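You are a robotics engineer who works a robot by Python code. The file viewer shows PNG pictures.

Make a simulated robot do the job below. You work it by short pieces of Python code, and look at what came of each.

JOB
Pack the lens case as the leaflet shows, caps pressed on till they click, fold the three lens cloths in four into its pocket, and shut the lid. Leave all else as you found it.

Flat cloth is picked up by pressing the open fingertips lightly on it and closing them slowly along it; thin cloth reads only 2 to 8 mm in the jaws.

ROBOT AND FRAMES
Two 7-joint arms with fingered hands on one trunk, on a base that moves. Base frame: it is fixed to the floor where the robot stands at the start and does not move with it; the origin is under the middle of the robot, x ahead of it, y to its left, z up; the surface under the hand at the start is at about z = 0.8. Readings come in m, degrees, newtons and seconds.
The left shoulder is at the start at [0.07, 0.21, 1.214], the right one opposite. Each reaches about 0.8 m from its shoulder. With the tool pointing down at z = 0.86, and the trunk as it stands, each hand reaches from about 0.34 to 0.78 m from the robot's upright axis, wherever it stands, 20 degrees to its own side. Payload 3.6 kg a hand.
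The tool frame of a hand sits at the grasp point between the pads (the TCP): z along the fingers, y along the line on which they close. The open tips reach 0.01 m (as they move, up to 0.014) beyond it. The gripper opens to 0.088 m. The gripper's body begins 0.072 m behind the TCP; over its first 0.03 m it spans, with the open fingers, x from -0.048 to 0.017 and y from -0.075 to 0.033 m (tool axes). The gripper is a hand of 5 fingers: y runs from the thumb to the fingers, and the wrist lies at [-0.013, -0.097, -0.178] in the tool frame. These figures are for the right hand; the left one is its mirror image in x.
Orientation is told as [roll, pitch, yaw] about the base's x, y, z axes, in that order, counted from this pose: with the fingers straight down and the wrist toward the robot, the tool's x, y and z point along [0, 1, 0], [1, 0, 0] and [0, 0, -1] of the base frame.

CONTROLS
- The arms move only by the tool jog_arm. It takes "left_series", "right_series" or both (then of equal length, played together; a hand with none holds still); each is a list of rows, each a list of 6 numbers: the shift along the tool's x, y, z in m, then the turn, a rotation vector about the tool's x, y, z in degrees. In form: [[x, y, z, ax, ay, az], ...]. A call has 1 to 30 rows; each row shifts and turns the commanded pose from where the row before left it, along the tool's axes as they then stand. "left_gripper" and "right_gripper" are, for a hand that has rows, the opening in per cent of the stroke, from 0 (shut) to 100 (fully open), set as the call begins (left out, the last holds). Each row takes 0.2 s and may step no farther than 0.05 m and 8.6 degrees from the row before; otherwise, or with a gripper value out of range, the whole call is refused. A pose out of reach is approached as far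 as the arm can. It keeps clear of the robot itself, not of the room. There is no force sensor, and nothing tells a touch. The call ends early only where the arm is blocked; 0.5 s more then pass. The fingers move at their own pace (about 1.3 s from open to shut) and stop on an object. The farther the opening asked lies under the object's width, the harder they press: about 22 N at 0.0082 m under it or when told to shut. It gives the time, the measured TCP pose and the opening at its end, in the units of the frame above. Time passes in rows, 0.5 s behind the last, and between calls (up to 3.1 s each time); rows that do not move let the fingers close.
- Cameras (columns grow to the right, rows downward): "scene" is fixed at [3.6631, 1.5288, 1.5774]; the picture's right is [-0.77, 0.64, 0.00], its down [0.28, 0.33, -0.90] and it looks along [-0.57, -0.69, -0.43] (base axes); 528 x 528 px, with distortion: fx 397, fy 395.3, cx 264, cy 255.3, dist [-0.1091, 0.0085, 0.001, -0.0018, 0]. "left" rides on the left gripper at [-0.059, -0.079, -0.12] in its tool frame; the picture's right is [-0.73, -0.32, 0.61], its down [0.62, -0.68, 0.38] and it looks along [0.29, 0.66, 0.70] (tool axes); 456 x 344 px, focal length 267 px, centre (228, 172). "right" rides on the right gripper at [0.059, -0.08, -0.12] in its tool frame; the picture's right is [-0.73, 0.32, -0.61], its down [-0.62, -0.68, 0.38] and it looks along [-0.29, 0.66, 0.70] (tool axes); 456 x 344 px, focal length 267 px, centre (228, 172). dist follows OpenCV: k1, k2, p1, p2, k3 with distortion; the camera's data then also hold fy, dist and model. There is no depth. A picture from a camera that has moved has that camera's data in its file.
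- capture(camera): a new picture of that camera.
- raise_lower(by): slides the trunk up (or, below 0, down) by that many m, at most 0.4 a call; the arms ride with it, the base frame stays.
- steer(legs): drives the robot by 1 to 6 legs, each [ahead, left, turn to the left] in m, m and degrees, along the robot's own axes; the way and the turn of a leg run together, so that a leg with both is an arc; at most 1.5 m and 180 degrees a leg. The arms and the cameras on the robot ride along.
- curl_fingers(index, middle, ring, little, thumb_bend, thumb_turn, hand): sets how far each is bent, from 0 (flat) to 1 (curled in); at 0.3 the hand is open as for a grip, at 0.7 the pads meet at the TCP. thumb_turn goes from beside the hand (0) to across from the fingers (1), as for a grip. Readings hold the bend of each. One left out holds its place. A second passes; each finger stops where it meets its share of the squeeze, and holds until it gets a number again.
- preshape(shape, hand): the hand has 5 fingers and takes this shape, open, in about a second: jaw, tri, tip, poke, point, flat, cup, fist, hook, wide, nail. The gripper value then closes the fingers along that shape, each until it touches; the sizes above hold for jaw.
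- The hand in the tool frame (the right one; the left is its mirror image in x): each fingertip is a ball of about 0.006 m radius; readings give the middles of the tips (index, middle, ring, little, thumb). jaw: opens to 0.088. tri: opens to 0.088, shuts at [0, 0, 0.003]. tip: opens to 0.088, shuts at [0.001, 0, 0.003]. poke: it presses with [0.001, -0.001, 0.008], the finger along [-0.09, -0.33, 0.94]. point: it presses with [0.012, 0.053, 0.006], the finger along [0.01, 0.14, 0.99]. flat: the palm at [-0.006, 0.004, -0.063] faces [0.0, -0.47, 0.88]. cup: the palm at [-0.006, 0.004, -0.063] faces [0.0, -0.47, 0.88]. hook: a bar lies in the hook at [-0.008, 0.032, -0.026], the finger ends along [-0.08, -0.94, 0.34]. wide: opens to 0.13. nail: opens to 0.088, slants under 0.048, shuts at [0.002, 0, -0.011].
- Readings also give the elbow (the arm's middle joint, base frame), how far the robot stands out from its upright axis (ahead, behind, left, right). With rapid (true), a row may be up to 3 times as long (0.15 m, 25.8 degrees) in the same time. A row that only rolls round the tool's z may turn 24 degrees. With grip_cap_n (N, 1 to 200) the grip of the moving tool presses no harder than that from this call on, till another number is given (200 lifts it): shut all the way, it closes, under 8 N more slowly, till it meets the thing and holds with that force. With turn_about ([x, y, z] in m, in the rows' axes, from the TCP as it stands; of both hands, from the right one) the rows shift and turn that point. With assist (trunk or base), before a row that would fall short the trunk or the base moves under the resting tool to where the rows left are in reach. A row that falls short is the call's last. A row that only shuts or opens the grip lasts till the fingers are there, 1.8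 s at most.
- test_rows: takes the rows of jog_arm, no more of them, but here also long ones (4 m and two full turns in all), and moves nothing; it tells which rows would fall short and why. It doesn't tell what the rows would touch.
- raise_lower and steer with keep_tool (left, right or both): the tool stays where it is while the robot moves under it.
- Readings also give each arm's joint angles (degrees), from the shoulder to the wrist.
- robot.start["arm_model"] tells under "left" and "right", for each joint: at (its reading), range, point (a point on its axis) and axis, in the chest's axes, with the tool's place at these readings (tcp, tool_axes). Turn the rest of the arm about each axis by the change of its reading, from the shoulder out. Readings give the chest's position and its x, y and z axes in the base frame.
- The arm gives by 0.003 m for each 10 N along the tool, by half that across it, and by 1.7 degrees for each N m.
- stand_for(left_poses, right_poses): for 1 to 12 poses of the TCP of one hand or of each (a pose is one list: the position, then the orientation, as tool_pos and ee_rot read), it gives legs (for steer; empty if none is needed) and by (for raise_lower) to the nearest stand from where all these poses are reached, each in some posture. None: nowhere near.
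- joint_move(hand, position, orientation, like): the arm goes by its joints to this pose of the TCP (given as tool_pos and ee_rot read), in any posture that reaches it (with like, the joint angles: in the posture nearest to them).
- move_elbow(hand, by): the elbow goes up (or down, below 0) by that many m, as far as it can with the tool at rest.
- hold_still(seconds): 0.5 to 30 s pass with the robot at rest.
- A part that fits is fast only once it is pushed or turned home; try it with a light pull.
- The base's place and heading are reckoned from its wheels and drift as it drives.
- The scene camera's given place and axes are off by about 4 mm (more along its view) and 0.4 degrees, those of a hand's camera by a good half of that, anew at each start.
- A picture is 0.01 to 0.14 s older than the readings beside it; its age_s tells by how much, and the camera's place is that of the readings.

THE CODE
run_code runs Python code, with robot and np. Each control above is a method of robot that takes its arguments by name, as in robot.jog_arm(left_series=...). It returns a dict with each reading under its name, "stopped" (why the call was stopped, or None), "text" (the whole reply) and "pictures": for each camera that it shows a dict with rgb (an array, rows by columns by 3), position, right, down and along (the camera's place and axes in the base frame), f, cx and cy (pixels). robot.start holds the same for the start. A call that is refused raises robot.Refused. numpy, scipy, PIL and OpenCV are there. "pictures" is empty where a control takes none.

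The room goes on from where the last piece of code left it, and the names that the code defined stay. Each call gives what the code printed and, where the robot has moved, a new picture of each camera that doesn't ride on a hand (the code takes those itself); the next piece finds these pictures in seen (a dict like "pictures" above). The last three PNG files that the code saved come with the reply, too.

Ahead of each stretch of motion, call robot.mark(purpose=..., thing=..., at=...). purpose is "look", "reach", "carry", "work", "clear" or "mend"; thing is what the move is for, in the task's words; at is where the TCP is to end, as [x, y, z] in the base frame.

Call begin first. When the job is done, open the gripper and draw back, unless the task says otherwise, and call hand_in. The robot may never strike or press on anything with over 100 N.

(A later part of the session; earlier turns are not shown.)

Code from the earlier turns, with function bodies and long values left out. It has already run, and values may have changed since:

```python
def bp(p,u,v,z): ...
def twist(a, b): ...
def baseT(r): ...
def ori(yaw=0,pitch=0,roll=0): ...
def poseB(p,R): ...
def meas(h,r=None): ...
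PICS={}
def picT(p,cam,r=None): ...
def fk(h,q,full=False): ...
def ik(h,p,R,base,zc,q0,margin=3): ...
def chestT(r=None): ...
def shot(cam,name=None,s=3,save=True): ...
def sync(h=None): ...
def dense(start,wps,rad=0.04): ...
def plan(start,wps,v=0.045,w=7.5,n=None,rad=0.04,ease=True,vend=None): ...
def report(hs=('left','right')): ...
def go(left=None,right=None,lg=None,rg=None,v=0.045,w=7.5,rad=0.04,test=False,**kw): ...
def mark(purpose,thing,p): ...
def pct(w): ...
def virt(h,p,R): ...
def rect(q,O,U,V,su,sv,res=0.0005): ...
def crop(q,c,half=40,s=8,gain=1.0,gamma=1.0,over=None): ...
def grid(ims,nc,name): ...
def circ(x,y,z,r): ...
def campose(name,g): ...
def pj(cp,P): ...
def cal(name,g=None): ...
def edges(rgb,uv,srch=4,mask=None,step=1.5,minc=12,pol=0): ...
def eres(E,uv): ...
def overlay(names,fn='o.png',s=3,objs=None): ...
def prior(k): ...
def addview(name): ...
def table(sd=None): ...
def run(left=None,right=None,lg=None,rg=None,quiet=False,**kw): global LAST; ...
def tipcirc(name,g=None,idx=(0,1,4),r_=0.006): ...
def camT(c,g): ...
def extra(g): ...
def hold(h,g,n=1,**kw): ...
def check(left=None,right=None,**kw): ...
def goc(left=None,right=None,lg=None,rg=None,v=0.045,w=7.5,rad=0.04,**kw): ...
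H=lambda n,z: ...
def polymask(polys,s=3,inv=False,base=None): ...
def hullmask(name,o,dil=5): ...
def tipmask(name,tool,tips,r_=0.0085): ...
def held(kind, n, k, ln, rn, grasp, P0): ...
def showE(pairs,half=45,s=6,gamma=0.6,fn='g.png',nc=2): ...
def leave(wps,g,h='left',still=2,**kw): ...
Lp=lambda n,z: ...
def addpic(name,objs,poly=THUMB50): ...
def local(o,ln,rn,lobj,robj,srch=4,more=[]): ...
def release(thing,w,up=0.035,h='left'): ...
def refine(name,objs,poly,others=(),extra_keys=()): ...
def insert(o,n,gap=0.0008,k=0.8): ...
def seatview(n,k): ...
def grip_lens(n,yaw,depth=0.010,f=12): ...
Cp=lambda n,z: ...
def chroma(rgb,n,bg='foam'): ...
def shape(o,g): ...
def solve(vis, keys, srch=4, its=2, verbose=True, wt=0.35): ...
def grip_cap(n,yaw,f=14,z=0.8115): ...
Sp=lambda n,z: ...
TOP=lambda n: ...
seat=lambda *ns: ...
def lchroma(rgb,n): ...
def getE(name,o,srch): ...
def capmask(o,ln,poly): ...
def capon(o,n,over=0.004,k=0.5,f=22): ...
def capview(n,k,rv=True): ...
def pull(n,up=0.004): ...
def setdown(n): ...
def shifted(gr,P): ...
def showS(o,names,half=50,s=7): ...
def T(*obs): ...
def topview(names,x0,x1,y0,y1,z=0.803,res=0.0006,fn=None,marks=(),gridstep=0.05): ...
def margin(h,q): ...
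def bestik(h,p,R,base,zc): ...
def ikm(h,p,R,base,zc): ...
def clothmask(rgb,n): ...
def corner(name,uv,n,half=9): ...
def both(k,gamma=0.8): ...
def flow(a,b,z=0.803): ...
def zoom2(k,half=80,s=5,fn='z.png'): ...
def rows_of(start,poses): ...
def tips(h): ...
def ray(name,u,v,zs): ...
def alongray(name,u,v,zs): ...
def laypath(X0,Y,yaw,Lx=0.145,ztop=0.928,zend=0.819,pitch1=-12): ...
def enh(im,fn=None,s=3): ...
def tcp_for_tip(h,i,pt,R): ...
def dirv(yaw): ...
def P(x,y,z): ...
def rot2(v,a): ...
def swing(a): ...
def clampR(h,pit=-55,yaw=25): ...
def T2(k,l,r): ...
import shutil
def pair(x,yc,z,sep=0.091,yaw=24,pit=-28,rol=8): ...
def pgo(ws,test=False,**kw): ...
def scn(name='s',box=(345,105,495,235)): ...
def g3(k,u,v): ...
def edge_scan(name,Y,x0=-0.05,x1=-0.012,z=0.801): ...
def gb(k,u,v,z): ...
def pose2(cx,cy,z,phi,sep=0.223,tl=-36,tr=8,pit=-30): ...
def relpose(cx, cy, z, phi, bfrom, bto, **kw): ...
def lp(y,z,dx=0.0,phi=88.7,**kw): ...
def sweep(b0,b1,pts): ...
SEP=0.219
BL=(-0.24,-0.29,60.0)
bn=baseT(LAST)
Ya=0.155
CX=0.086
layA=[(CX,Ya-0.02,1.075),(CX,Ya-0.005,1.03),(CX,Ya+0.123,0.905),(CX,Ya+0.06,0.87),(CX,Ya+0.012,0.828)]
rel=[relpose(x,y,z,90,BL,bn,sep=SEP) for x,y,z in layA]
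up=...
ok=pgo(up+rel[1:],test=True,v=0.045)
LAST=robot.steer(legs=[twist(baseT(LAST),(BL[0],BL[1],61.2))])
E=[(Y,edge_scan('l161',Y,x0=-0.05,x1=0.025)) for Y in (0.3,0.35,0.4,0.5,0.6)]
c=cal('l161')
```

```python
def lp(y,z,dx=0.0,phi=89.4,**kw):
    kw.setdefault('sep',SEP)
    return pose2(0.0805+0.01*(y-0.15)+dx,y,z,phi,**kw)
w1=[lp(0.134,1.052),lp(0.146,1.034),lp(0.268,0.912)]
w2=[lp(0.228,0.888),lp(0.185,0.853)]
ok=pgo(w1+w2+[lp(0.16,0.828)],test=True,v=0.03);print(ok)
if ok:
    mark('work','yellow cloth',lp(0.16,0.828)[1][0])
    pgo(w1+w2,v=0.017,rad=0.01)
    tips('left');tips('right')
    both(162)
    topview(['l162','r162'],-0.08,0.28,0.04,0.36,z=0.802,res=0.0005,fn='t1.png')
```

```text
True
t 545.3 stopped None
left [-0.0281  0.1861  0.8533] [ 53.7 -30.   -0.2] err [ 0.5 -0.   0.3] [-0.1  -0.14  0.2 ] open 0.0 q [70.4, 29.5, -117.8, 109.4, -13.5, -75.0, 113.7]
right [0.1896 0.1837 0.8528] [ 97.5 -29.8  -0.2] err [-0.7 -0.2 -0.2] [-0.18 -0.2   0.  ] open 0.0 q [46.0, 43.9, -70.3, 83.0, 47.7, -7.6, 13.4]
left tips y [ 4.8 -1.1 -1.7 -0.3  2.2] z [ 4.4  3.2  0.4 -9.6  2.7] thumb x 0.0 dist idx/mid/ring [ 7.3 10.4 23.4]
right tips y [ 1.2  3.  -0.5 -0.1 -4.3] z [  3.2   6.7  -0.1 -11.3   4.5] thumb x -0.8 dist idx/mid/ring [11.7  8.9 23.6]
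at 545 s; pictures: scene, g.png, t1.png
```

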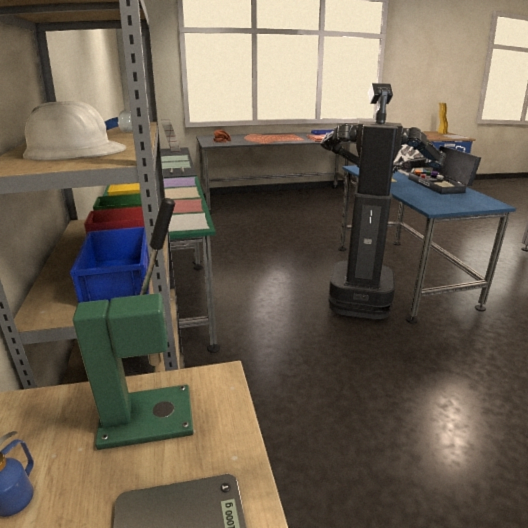

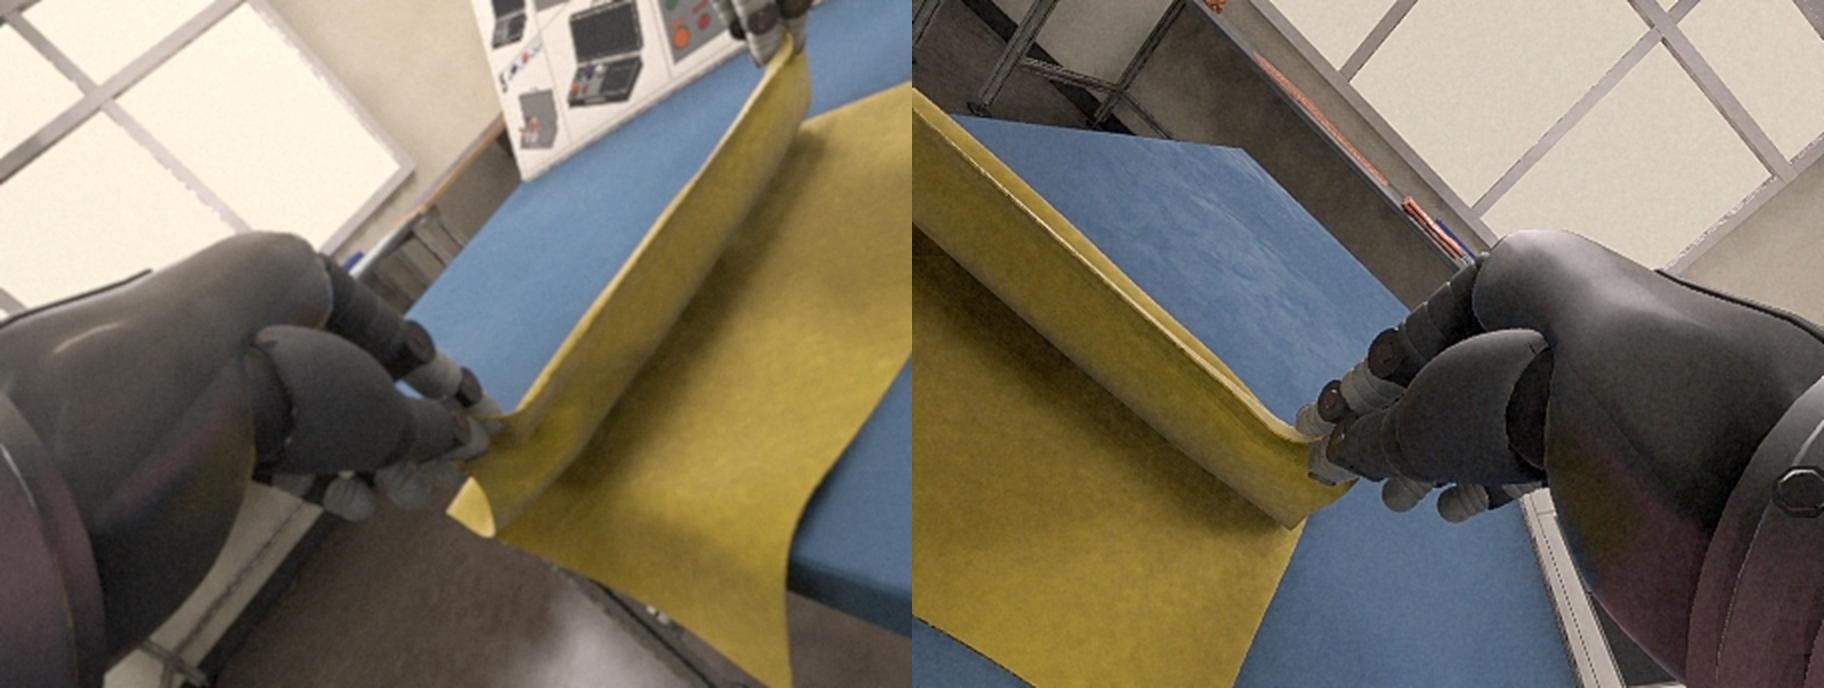

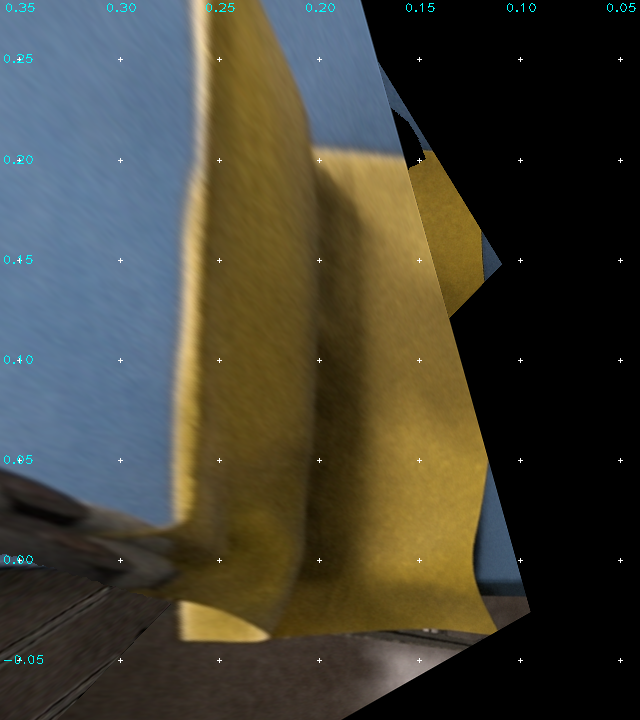

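```python
kw=dict(dx=-0.003,phi=88.2)
pgo([lp(0.143,0.826,**kw)],v=0.011)
mark('clear','yellow cloth',P(0.19,0.12,0.895))
pgo([lp(0.138,0.827,**kw)],v=0.002,lg=pct(0.024),rg=pct(0.024))
pgo([lp(0.125,0.85,**kw),lp(0.12,0.895,pit=-22,tl=-45,**kw)],v=0.02)
both(163)
topview(['l163','r163'],-0.08,0.28,0.04,0.36,z=0.804,res=0.0005,fn='t1.png')
```

```text
t 547.3 stopped None
left [-0.031   0.1464  0.8257] [ 52.2 -30.1   0. ] err [ 1.  -0.  -0.3] [ 0.08 -0.06  0.  ] open 0.0 q [56.9, 30.1, -109.5, 109.3, -22.3, -76.2, 106.8]
right [0.1865 0.1396 0.8262] [ 96.5 -30.2  -0.3] err [-0.3  0.   0.2] [ 0.23 -0.24  0.15] open 0.0 q [32.7, 46.6, -59.8, 88.5, 40.1, -7.2, 13.7]
t 550.0 stopped None
left [-0.0327  0.1414  0.8274] [ 52.1 -30.    0. ] err [-0.6 -0.   0.4] [-0.  -0.  -0.1] open 0.0238 q [50.7, 31.6, -102.4, 110.4, -24.7, -74.9, 101.0]
right [0.1858 0.1346 0.8275] [ 96.5 -30.2  -0.3] err [-1.   0.1  0.5] [ 0.23 -0.24  0.15] open 0.0259 q [31.6, 47.3, -58.6, 89.9, 39.6, -7.7, 13.9]
t 551.5 stopped None
left [-0.0331  0.123   0.8949] [ 43.3 -21.8   0. ] err [-0.8 -0.4 -0.1] [-0.14  0.15  0.1 ] open 0.0238 q [53.6, 37.4, -91.6, 124.2, -5.5, -71.5, 82.1]
right [0.1853 0.1163 0.8955] [ 96.1 -21.9   0.1] err [-1.3 -0.3  0.5] [-0.11  0.08 -0.06] open 0.0259 q [37.9, 54.7, -57.3, 104.1, 45.6, -26.7, 17.1]
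at 551 s; pictures: scene, g.png, t1.png
```

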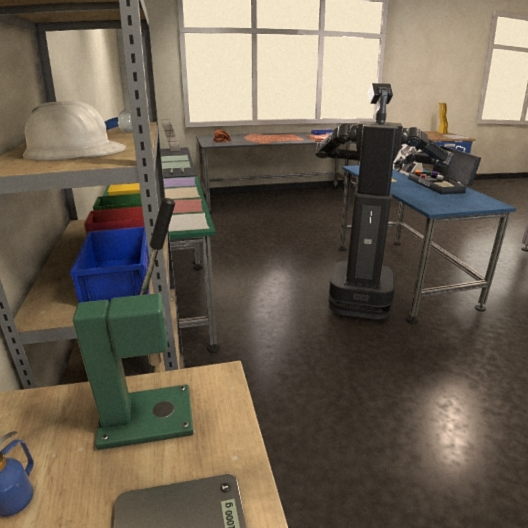

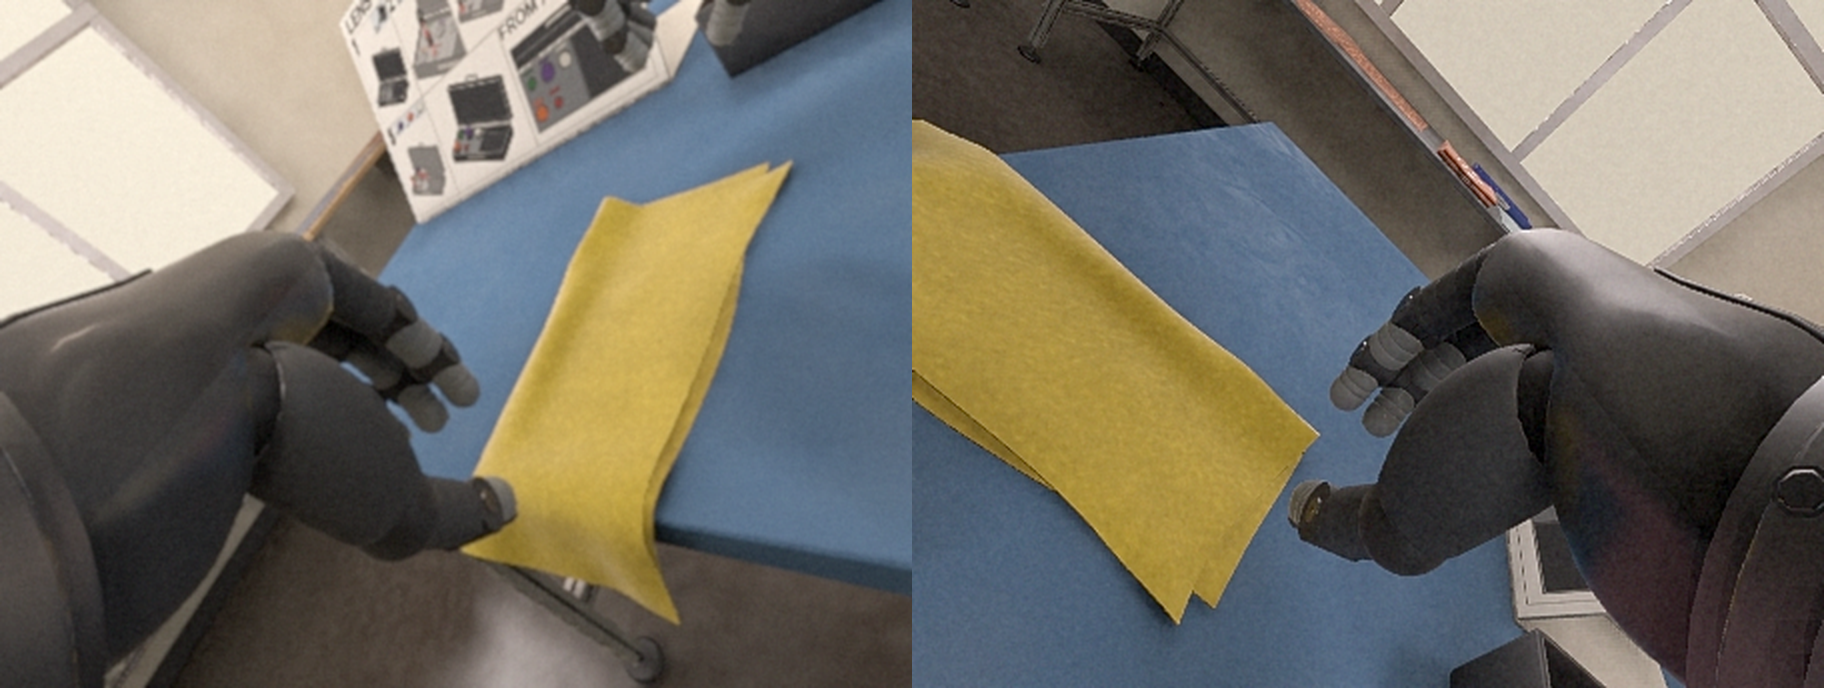

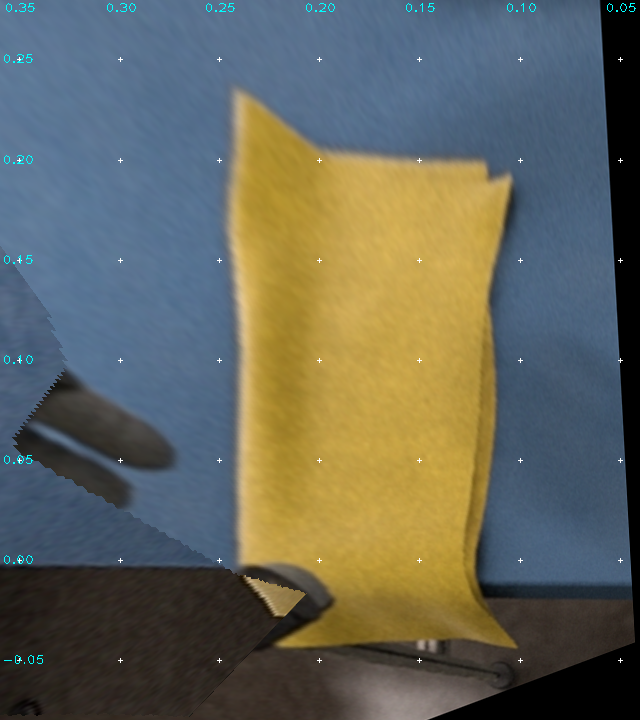

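```python
mark('reach','yellow cloth',P(-0.027,0.15,0.81))
LAST=robot.steer(legs=[twist(baseT(LAST),(-0.445,0.185,-0.3))]);sync();print(LAST['stopped'],baseT(LAST))
both(164)
topview(['l164','r164'],-0.08,0.28,0.0,0.36,z=0.802,res=0.0005,fn='t1.png')
report()
```

```text
None (np.float64(-0.44526907333126825), np.float64(0.18456181169113392), 1.5)
t 554.8 stopped None
left [0.0153 0.2195 0.8949] [-16.6 -21.8   0. ] err [0. 0. 0.] [0. 0. 0.] open 0.0238 q [53.6, 37.4, -91.6, 124.2, -5.5, -71.5, 82.1]
right [0.1189 0.027  0.8955] [ 36.2 -21.9   0.1] err [0. 0. 0.] [0. 0. 0.] open 0.0259 q [37.9, 54.7, -57.3, 104.1, 45.5, -26.7, 17.1]
at 555 s; pictures: scene, g.png, t1.png
```

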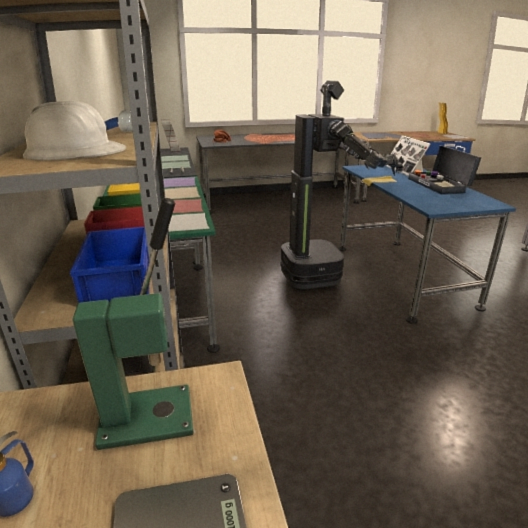

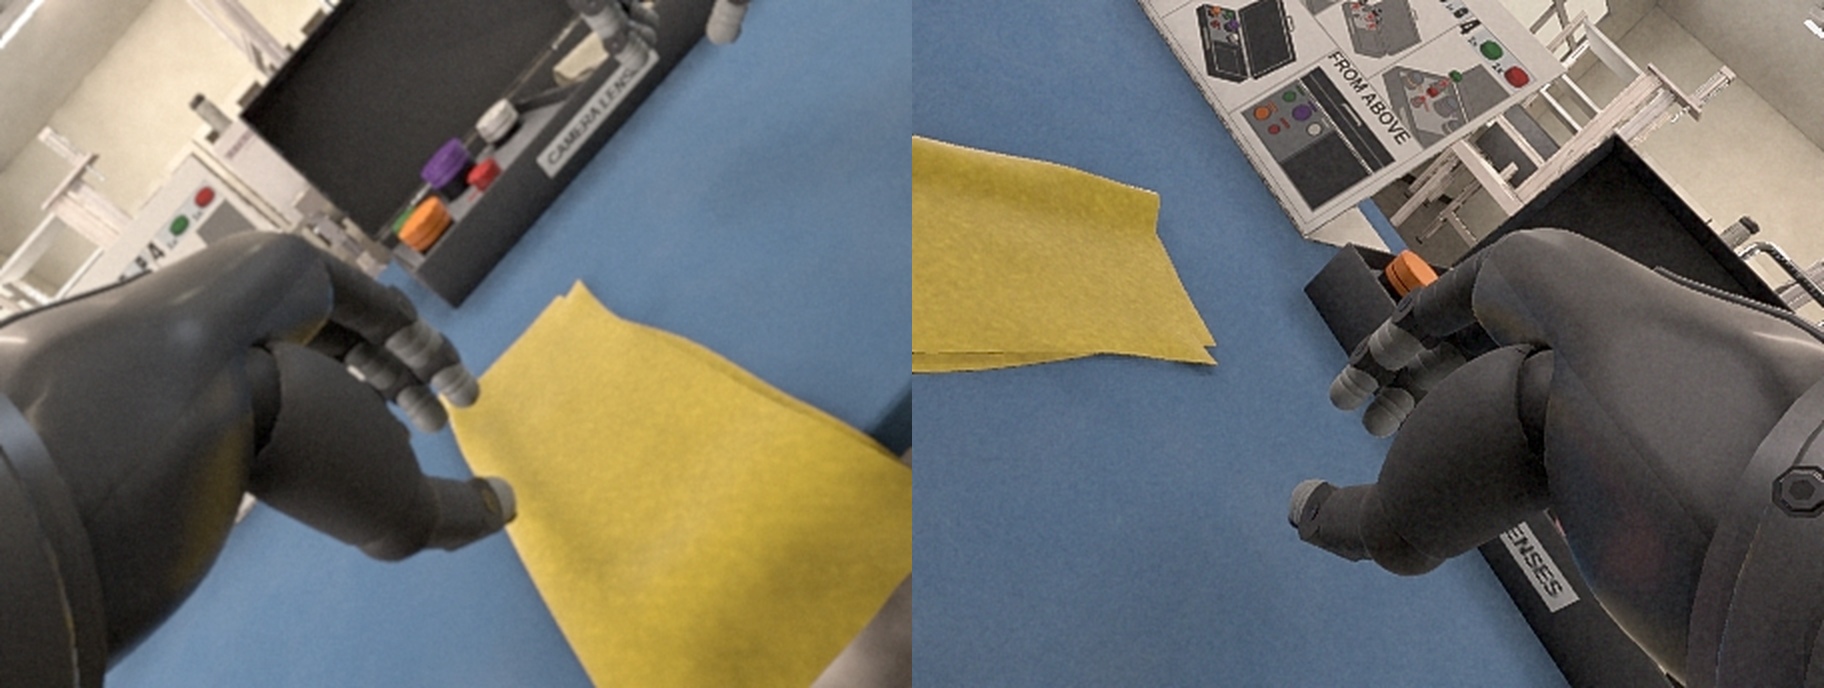

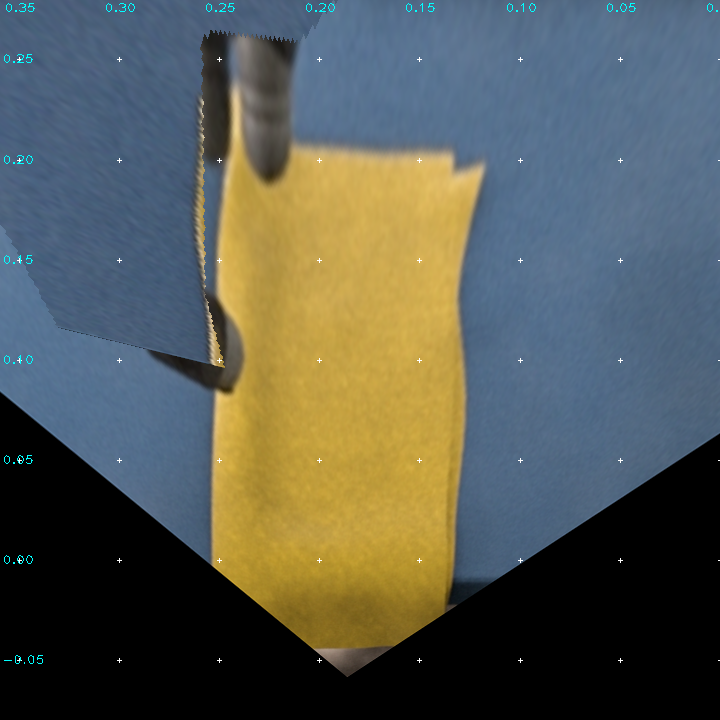

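```python
YL,YR=0.236,0.149
print(edge_scan('l164',0.122,x0=-0.03,x1=0.005))
Lw=[(P(-0.05,YL+0.018,0.868),ori(-25,-30)),(P(-0.076,YL+0.02,0.84),ori(-25,-44)),(P(-0.074,YL+0.02,0.803),clampR('left'))]
Rw=[(P(-0.05,YR-0.03,0.868),ori(25,-30)),(P(-0.076,YR-0.02,0.84),ori(25,-44)),(P(-0.074,YR-0.02,0.80),clampR('right'))]
ok=check(left=Lw,right=Rw,v=0.04);print(ok)
if ok:
    go(left=Lw,right=Rw,lg=pct(0.052),rg=pct(0.052),v=0.035,rad=0.02)
    both(165)
```

```text
(-0.0104, -25.3)
True
t 558.3 stopped None
left [-0.0734  0.2566  0.8033] [-24.8 -55.   -0.2] err [0.6 0.6 0.3] [-0.1   0.05  0.04] open 0.0503 q [26.5, 43.6, -100.8, 105.2, -85.7, -65.9, 124.0]
right [-0.074   0.1303  0.7997] [ 25.2 -55.1  -0.2] err [ 0.   1.3 -0.3] [-0.06 -0.14  0.04] open 0.0504 q [-34.3, -5.6, -5.1, 104.7, -52.6, 28.9, 41.6]
at 558 s; pictures: scene, g.png
```

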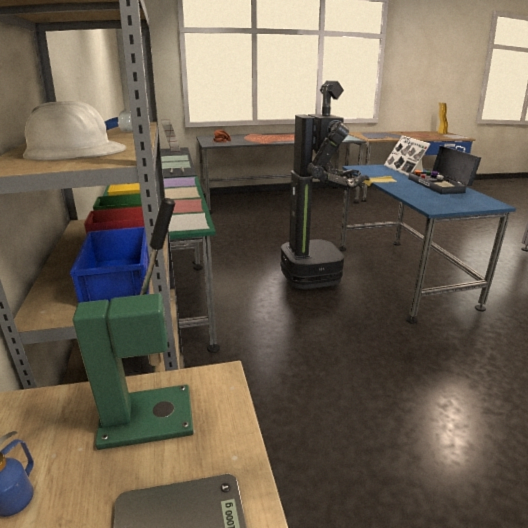

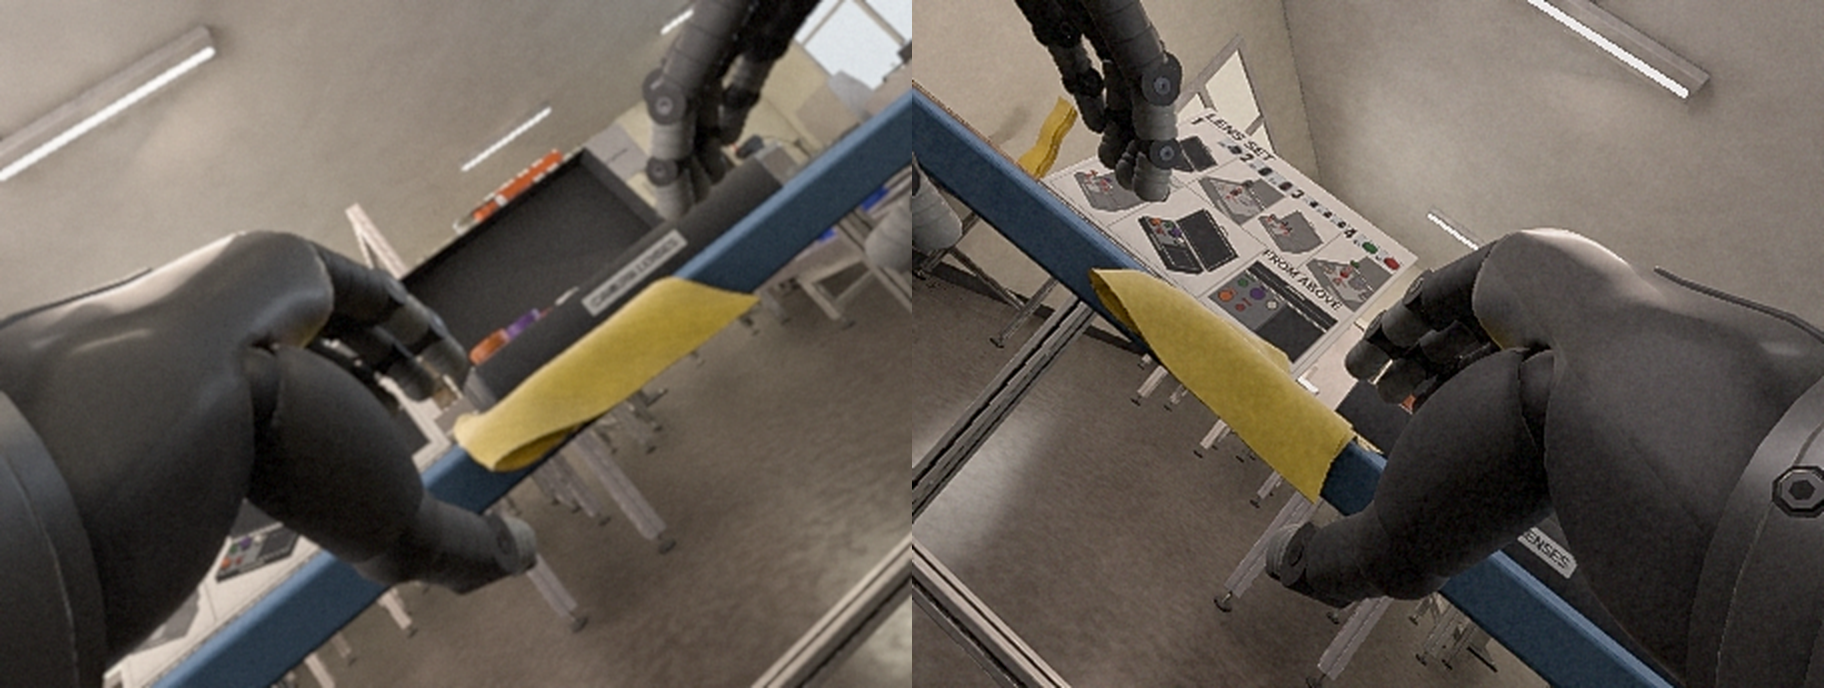

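```python
print('top K',T2(165,(758,295),(1317,502)))
print('fold',T2(165,(494,463),(1091,271)))
print('edge',T2(165,(678,279),(1352,432)))
print(LAST['right_elbow'],LAST['left_elbow'])
grid([crop(PICS['l165'],(305,185),half=85,s=5),crop(PICS['r165'],(155,190),half=85,s=5)],2,'z.png')
S2=0.088
YL,YR=0.238,0.149
w0=[((P(-0.017,YL,0.80),clampR('left')),(P(-0.017,YR,0.787),clampR('right'))),pair(-0.017,0.1935,0.811,0.089,25,-55,0)]
ws=[pair(-0.012,0.1935,0.84,0.089,25,-55,0),pair(0.05,0.195,0.95,S2,25,-45,4),pair(0.10,0.197,1.06,S2,24,-32,8),pair(0.10,0.20,1.11,S2)]
dx,dy=-0.25,0.35
lay=[pair(0.35+dx,0.2,1.04,S2),pair(0.485+dx,0.2,0.92,S2,pit=-22),pair(0.38+dx,0.2,0.85,S2,pit=-18)]
print(pgo(w0+ws+lay,test=True,v=0.045))
```

```text
top K (array([-0.0335,  0.1282,  0.7756]), np.float64(0.3))
fold (array([-0.0369,  0.251 ,  0.7894]), np.float64(0.1))
edge (array([-0.0094,  0.1352,  0.8009]), np.float64(1.7))
[1.69, -0.339, 0.945] [1.217, -0.756, 0.994]
True
at 558 s; pictures: scene, z.png
```

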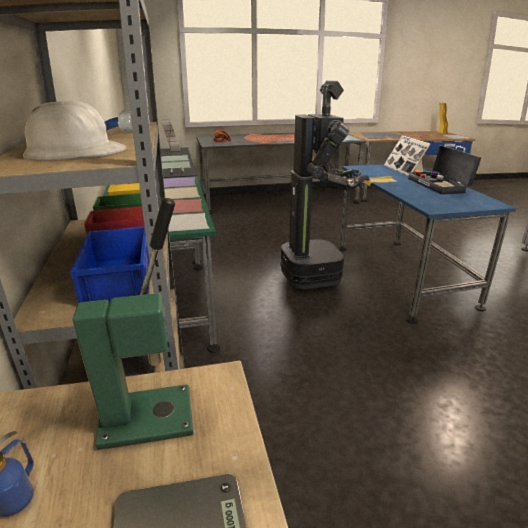

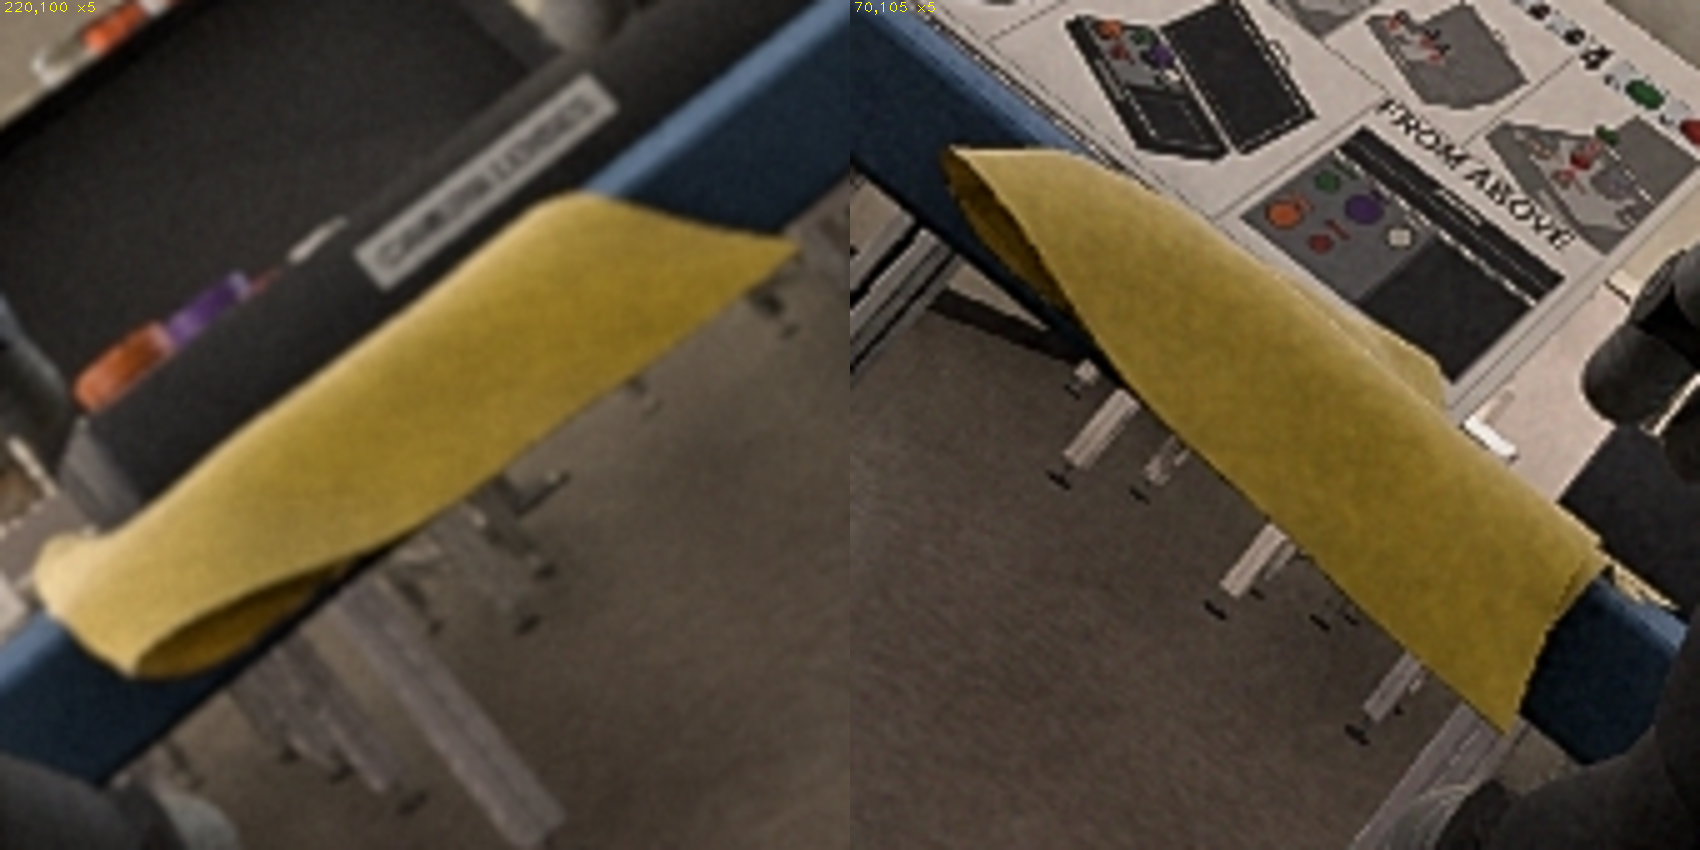

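```python
CL,CR=clampR('left'),clampR('right')
Lw=[(P(-0.05,0.250,0.795),CL),(P(-0.005,0.236,0.795),CL),(P(-0.0085,0.237,0.816),CL)]
Rw=[(P(-0.05,0.139,0.7922),CR),(P(-0.005,0.153,0.7922),CR),(P(-0.0085,0.152,0.815),CR)]
ok=check(left=Lw,right=Rw,v=0.014,rad=0.003);print(ok)
if ok:
    go(left=Lw,right=Rw,lg=pct(0.06),rg=pct(0.06),v=0.013,rad=0.003)
    both(166); shutil.copy('g.png','g0.png')
    tips('left');tips('right')
```

```text
True
t 561.2 stopped None
left [-0.0075  0.2374  0.8159] [-24.8 -55.   -0.2] err [ 1.   0.4 -0.1] [-0.1   0.05  0.04] open 0.0608 q [33.0, 39.3, -97.8, 101.0, -78.6, -60.0, 124.0]
right [-0.0081  0.1529  0.8143] [ 25.1 -55.1  -0.1] err [ 0.4  0.9 -0.7] [-0.01 -0.11  0.02] open 0.058 q [-21.8, 1.7, -15.0, 101.2, -37.8, 14.9, 33.1]
left tips y [ 35.6  36.2  35.8  35.  -36.4] z [  2.9   4.2   0.  -10.3   1.8] thumb x -0.1 dist idx/mid/ring [72.2 73.2 75.9]
right tips y [ 35.7  35.9  36.4  37.1 -36.6] z [  3.    3.   -0.4 -10.8   2. ] thumb x 0.0 dist idx/mid/ring [72.5 73.2 76.5]
at 561 s; pictures: scene, g.png, g0.png
```

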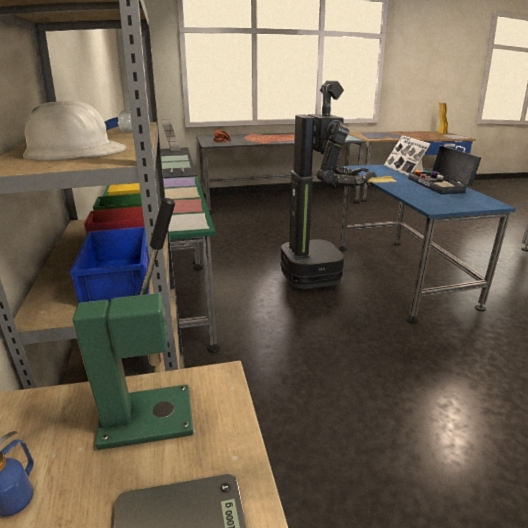

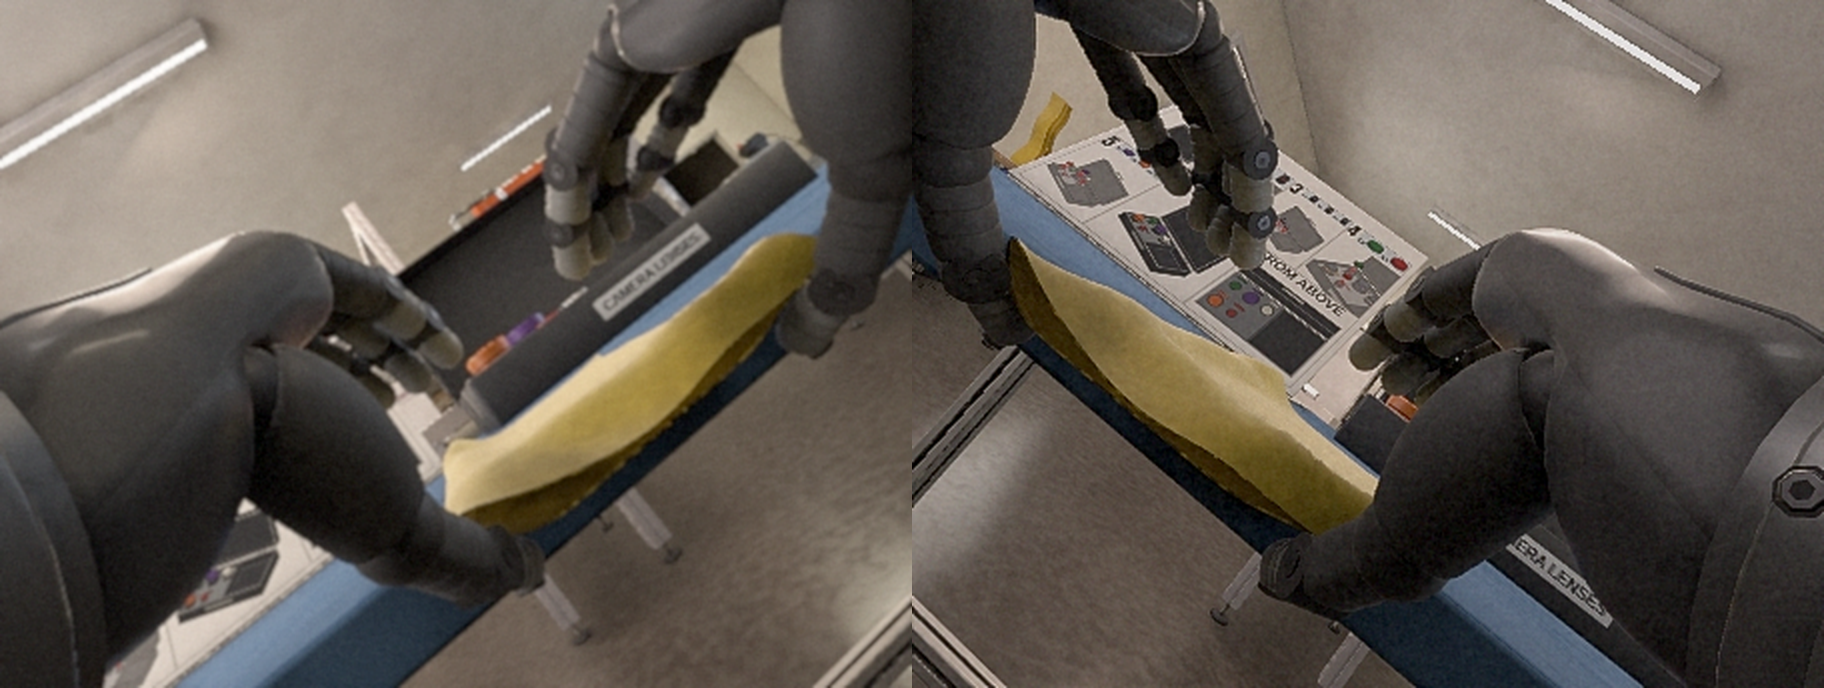

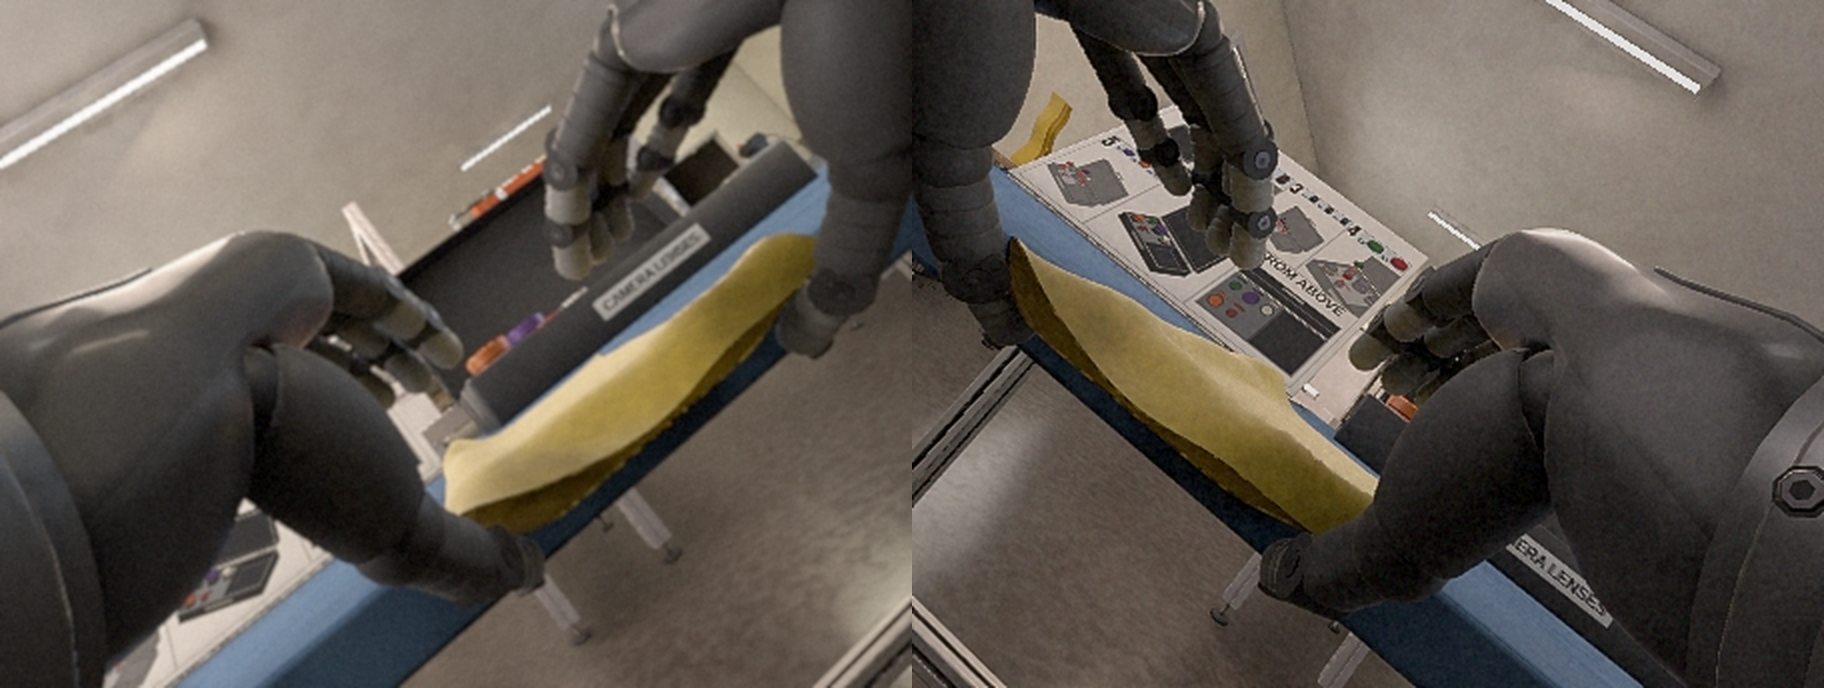

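```python
seq=[(-0.014,0.814),(-0.0172,0.812),(-0.018,0.811),(-0.018,0.811),(-0.018,0.811),(-0.018,0.811),(-0.018,0.811)]
run(left=[(P(x,0.239,z),CL) for x,z in seq],right=[(P(x,0.149,z),CR) for x,z in seq],lg=0,rg=0,grip_cap_n=14)
tips('left');tips('right')
both(167)
```

```text
t 563.2 stopped None
left [-0.0175  0.2393  0.8109] [-24.8 -55.   -0.2] err [ 0.5  0.3 -0.1] [-0.1   0.05  0.04] open 0.0026 q [31.8, 39.6, -98.2, 101.1, -79.9, -61.0, 124.3]
right [-0.0171  0.1494  0.8103] [ 25.1 -55.1  -0.1] err [ 0.9  0.4 -0.7] [-0.01 -0.11  0.02] open 0.0 q [-23.3, 1.6, -14.3, 101.4, -37.5, 16.4, 32.4]
left tips y [  7.8   3.1   8.    7.7 -11.6] z [ 4.3  3.7 -0.1 -9.8  3.4] thumb x 0.5 dist idx/mid/ring [20.3 17.1 30. ]
right tips y [ 7.2  5.1  5.5 12.9 -9.9] z [  3.8   4.5   1.6 -10.3   3.5] thumb x -0.4 dist idx/mid/ring [17.9 17.5 27.4]
at 563 s; pictures: scene, g.png
```

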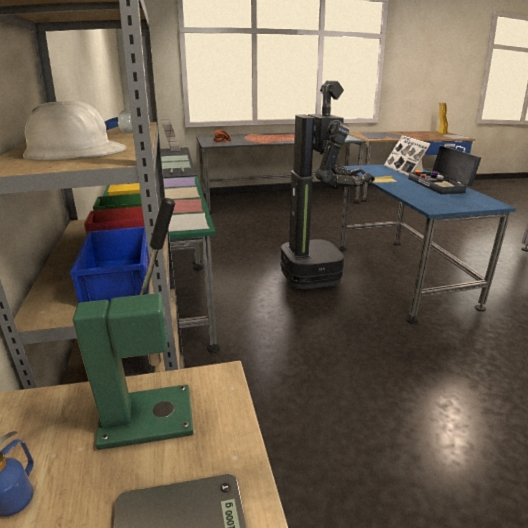

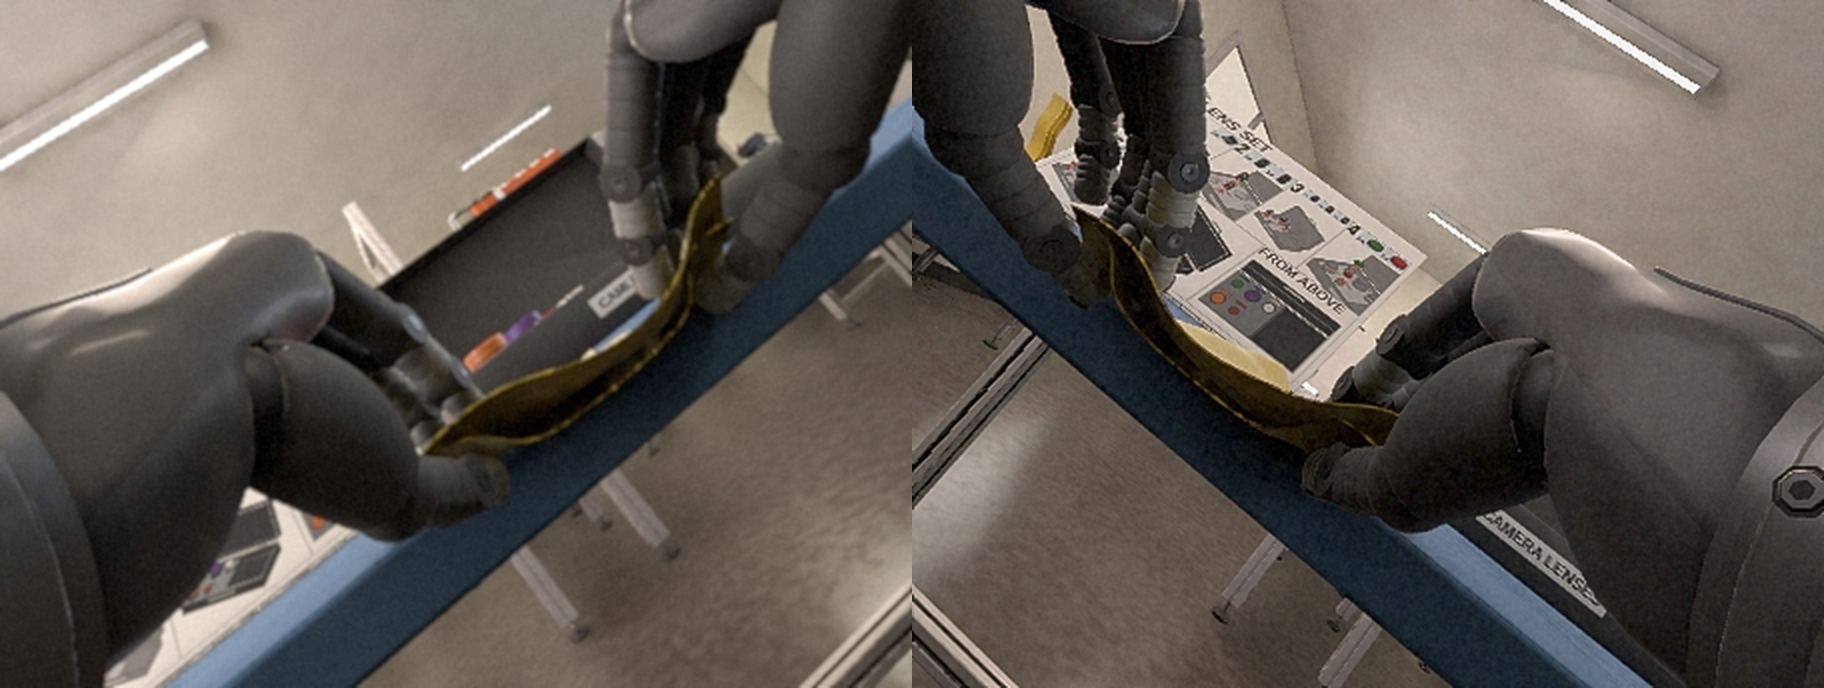

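```python
S2=0.090
ws=[pair(-0.013,0.194,0.84,0.09,25,-55,0),pair(0.05,0.195,0.95,S2,25,-45,4),pair(0.10,0.197,1.06,S2,24,-32,8),pair(0.10,0.20,1.11,S2)]
lay=[pair(0.35+dx,0.2,1.04,S2),pair(0.485+dx,0.2,0.92,S2,pit=-22),pair(0.38+dx,0.2,0.85,S2,pit=-18)]
ok=pgo(ws+lay,test=True,v=0.045);print(ok)
if ok:
    mark('carry','yellow cloth',ws[-1][1][0])
    pgo(ws,v=0.025)
    tips('left');tips('right')
    print(LAST['right_elbow'],LAST['left_elbow'])
    both(168);scn()
```

```text
True
t 568.0 stopped None
left [0.0993 0.2443 1.1105] [-23.8 -27.9  -8.3] err [-0.7 -0.7  0.5] [-0.2   0.2   0.06] open 0.0 q [95.6, 48.7, -95.0, 122.2, 35.5, -45.1, 75.4]
right [0.1003 0.156  1.1094] [ 23.9 -27.9   7.8] err [ 0.3  1.  -0.6] [-0.2   0.02 -0.19] open 0.0 q [48.6, 31.1, -39.7, 123.3, 31.7, -72.8, 39.8]
left tips y [ 3.3 -0.9 -1.8  0.  -7. ] z [ 3.8  4.2  0.5 -9.8  2.4] thumb x -2.2 dist idx/mid/ring [12.5 14.7 25.7]
right tips y [ 2.3  2.6 -1.6 -0.7 -4.1] z [  4.7   4.9   0.  -10.3   2.2] thumb x -1.1 dist idx/mid/ring [12.6 13.  22.2]
[1.432, -0.025, 1.05] [1.099, -0.723, 1.232]
at 569 s; pictures: scene, g.png, s.png
```

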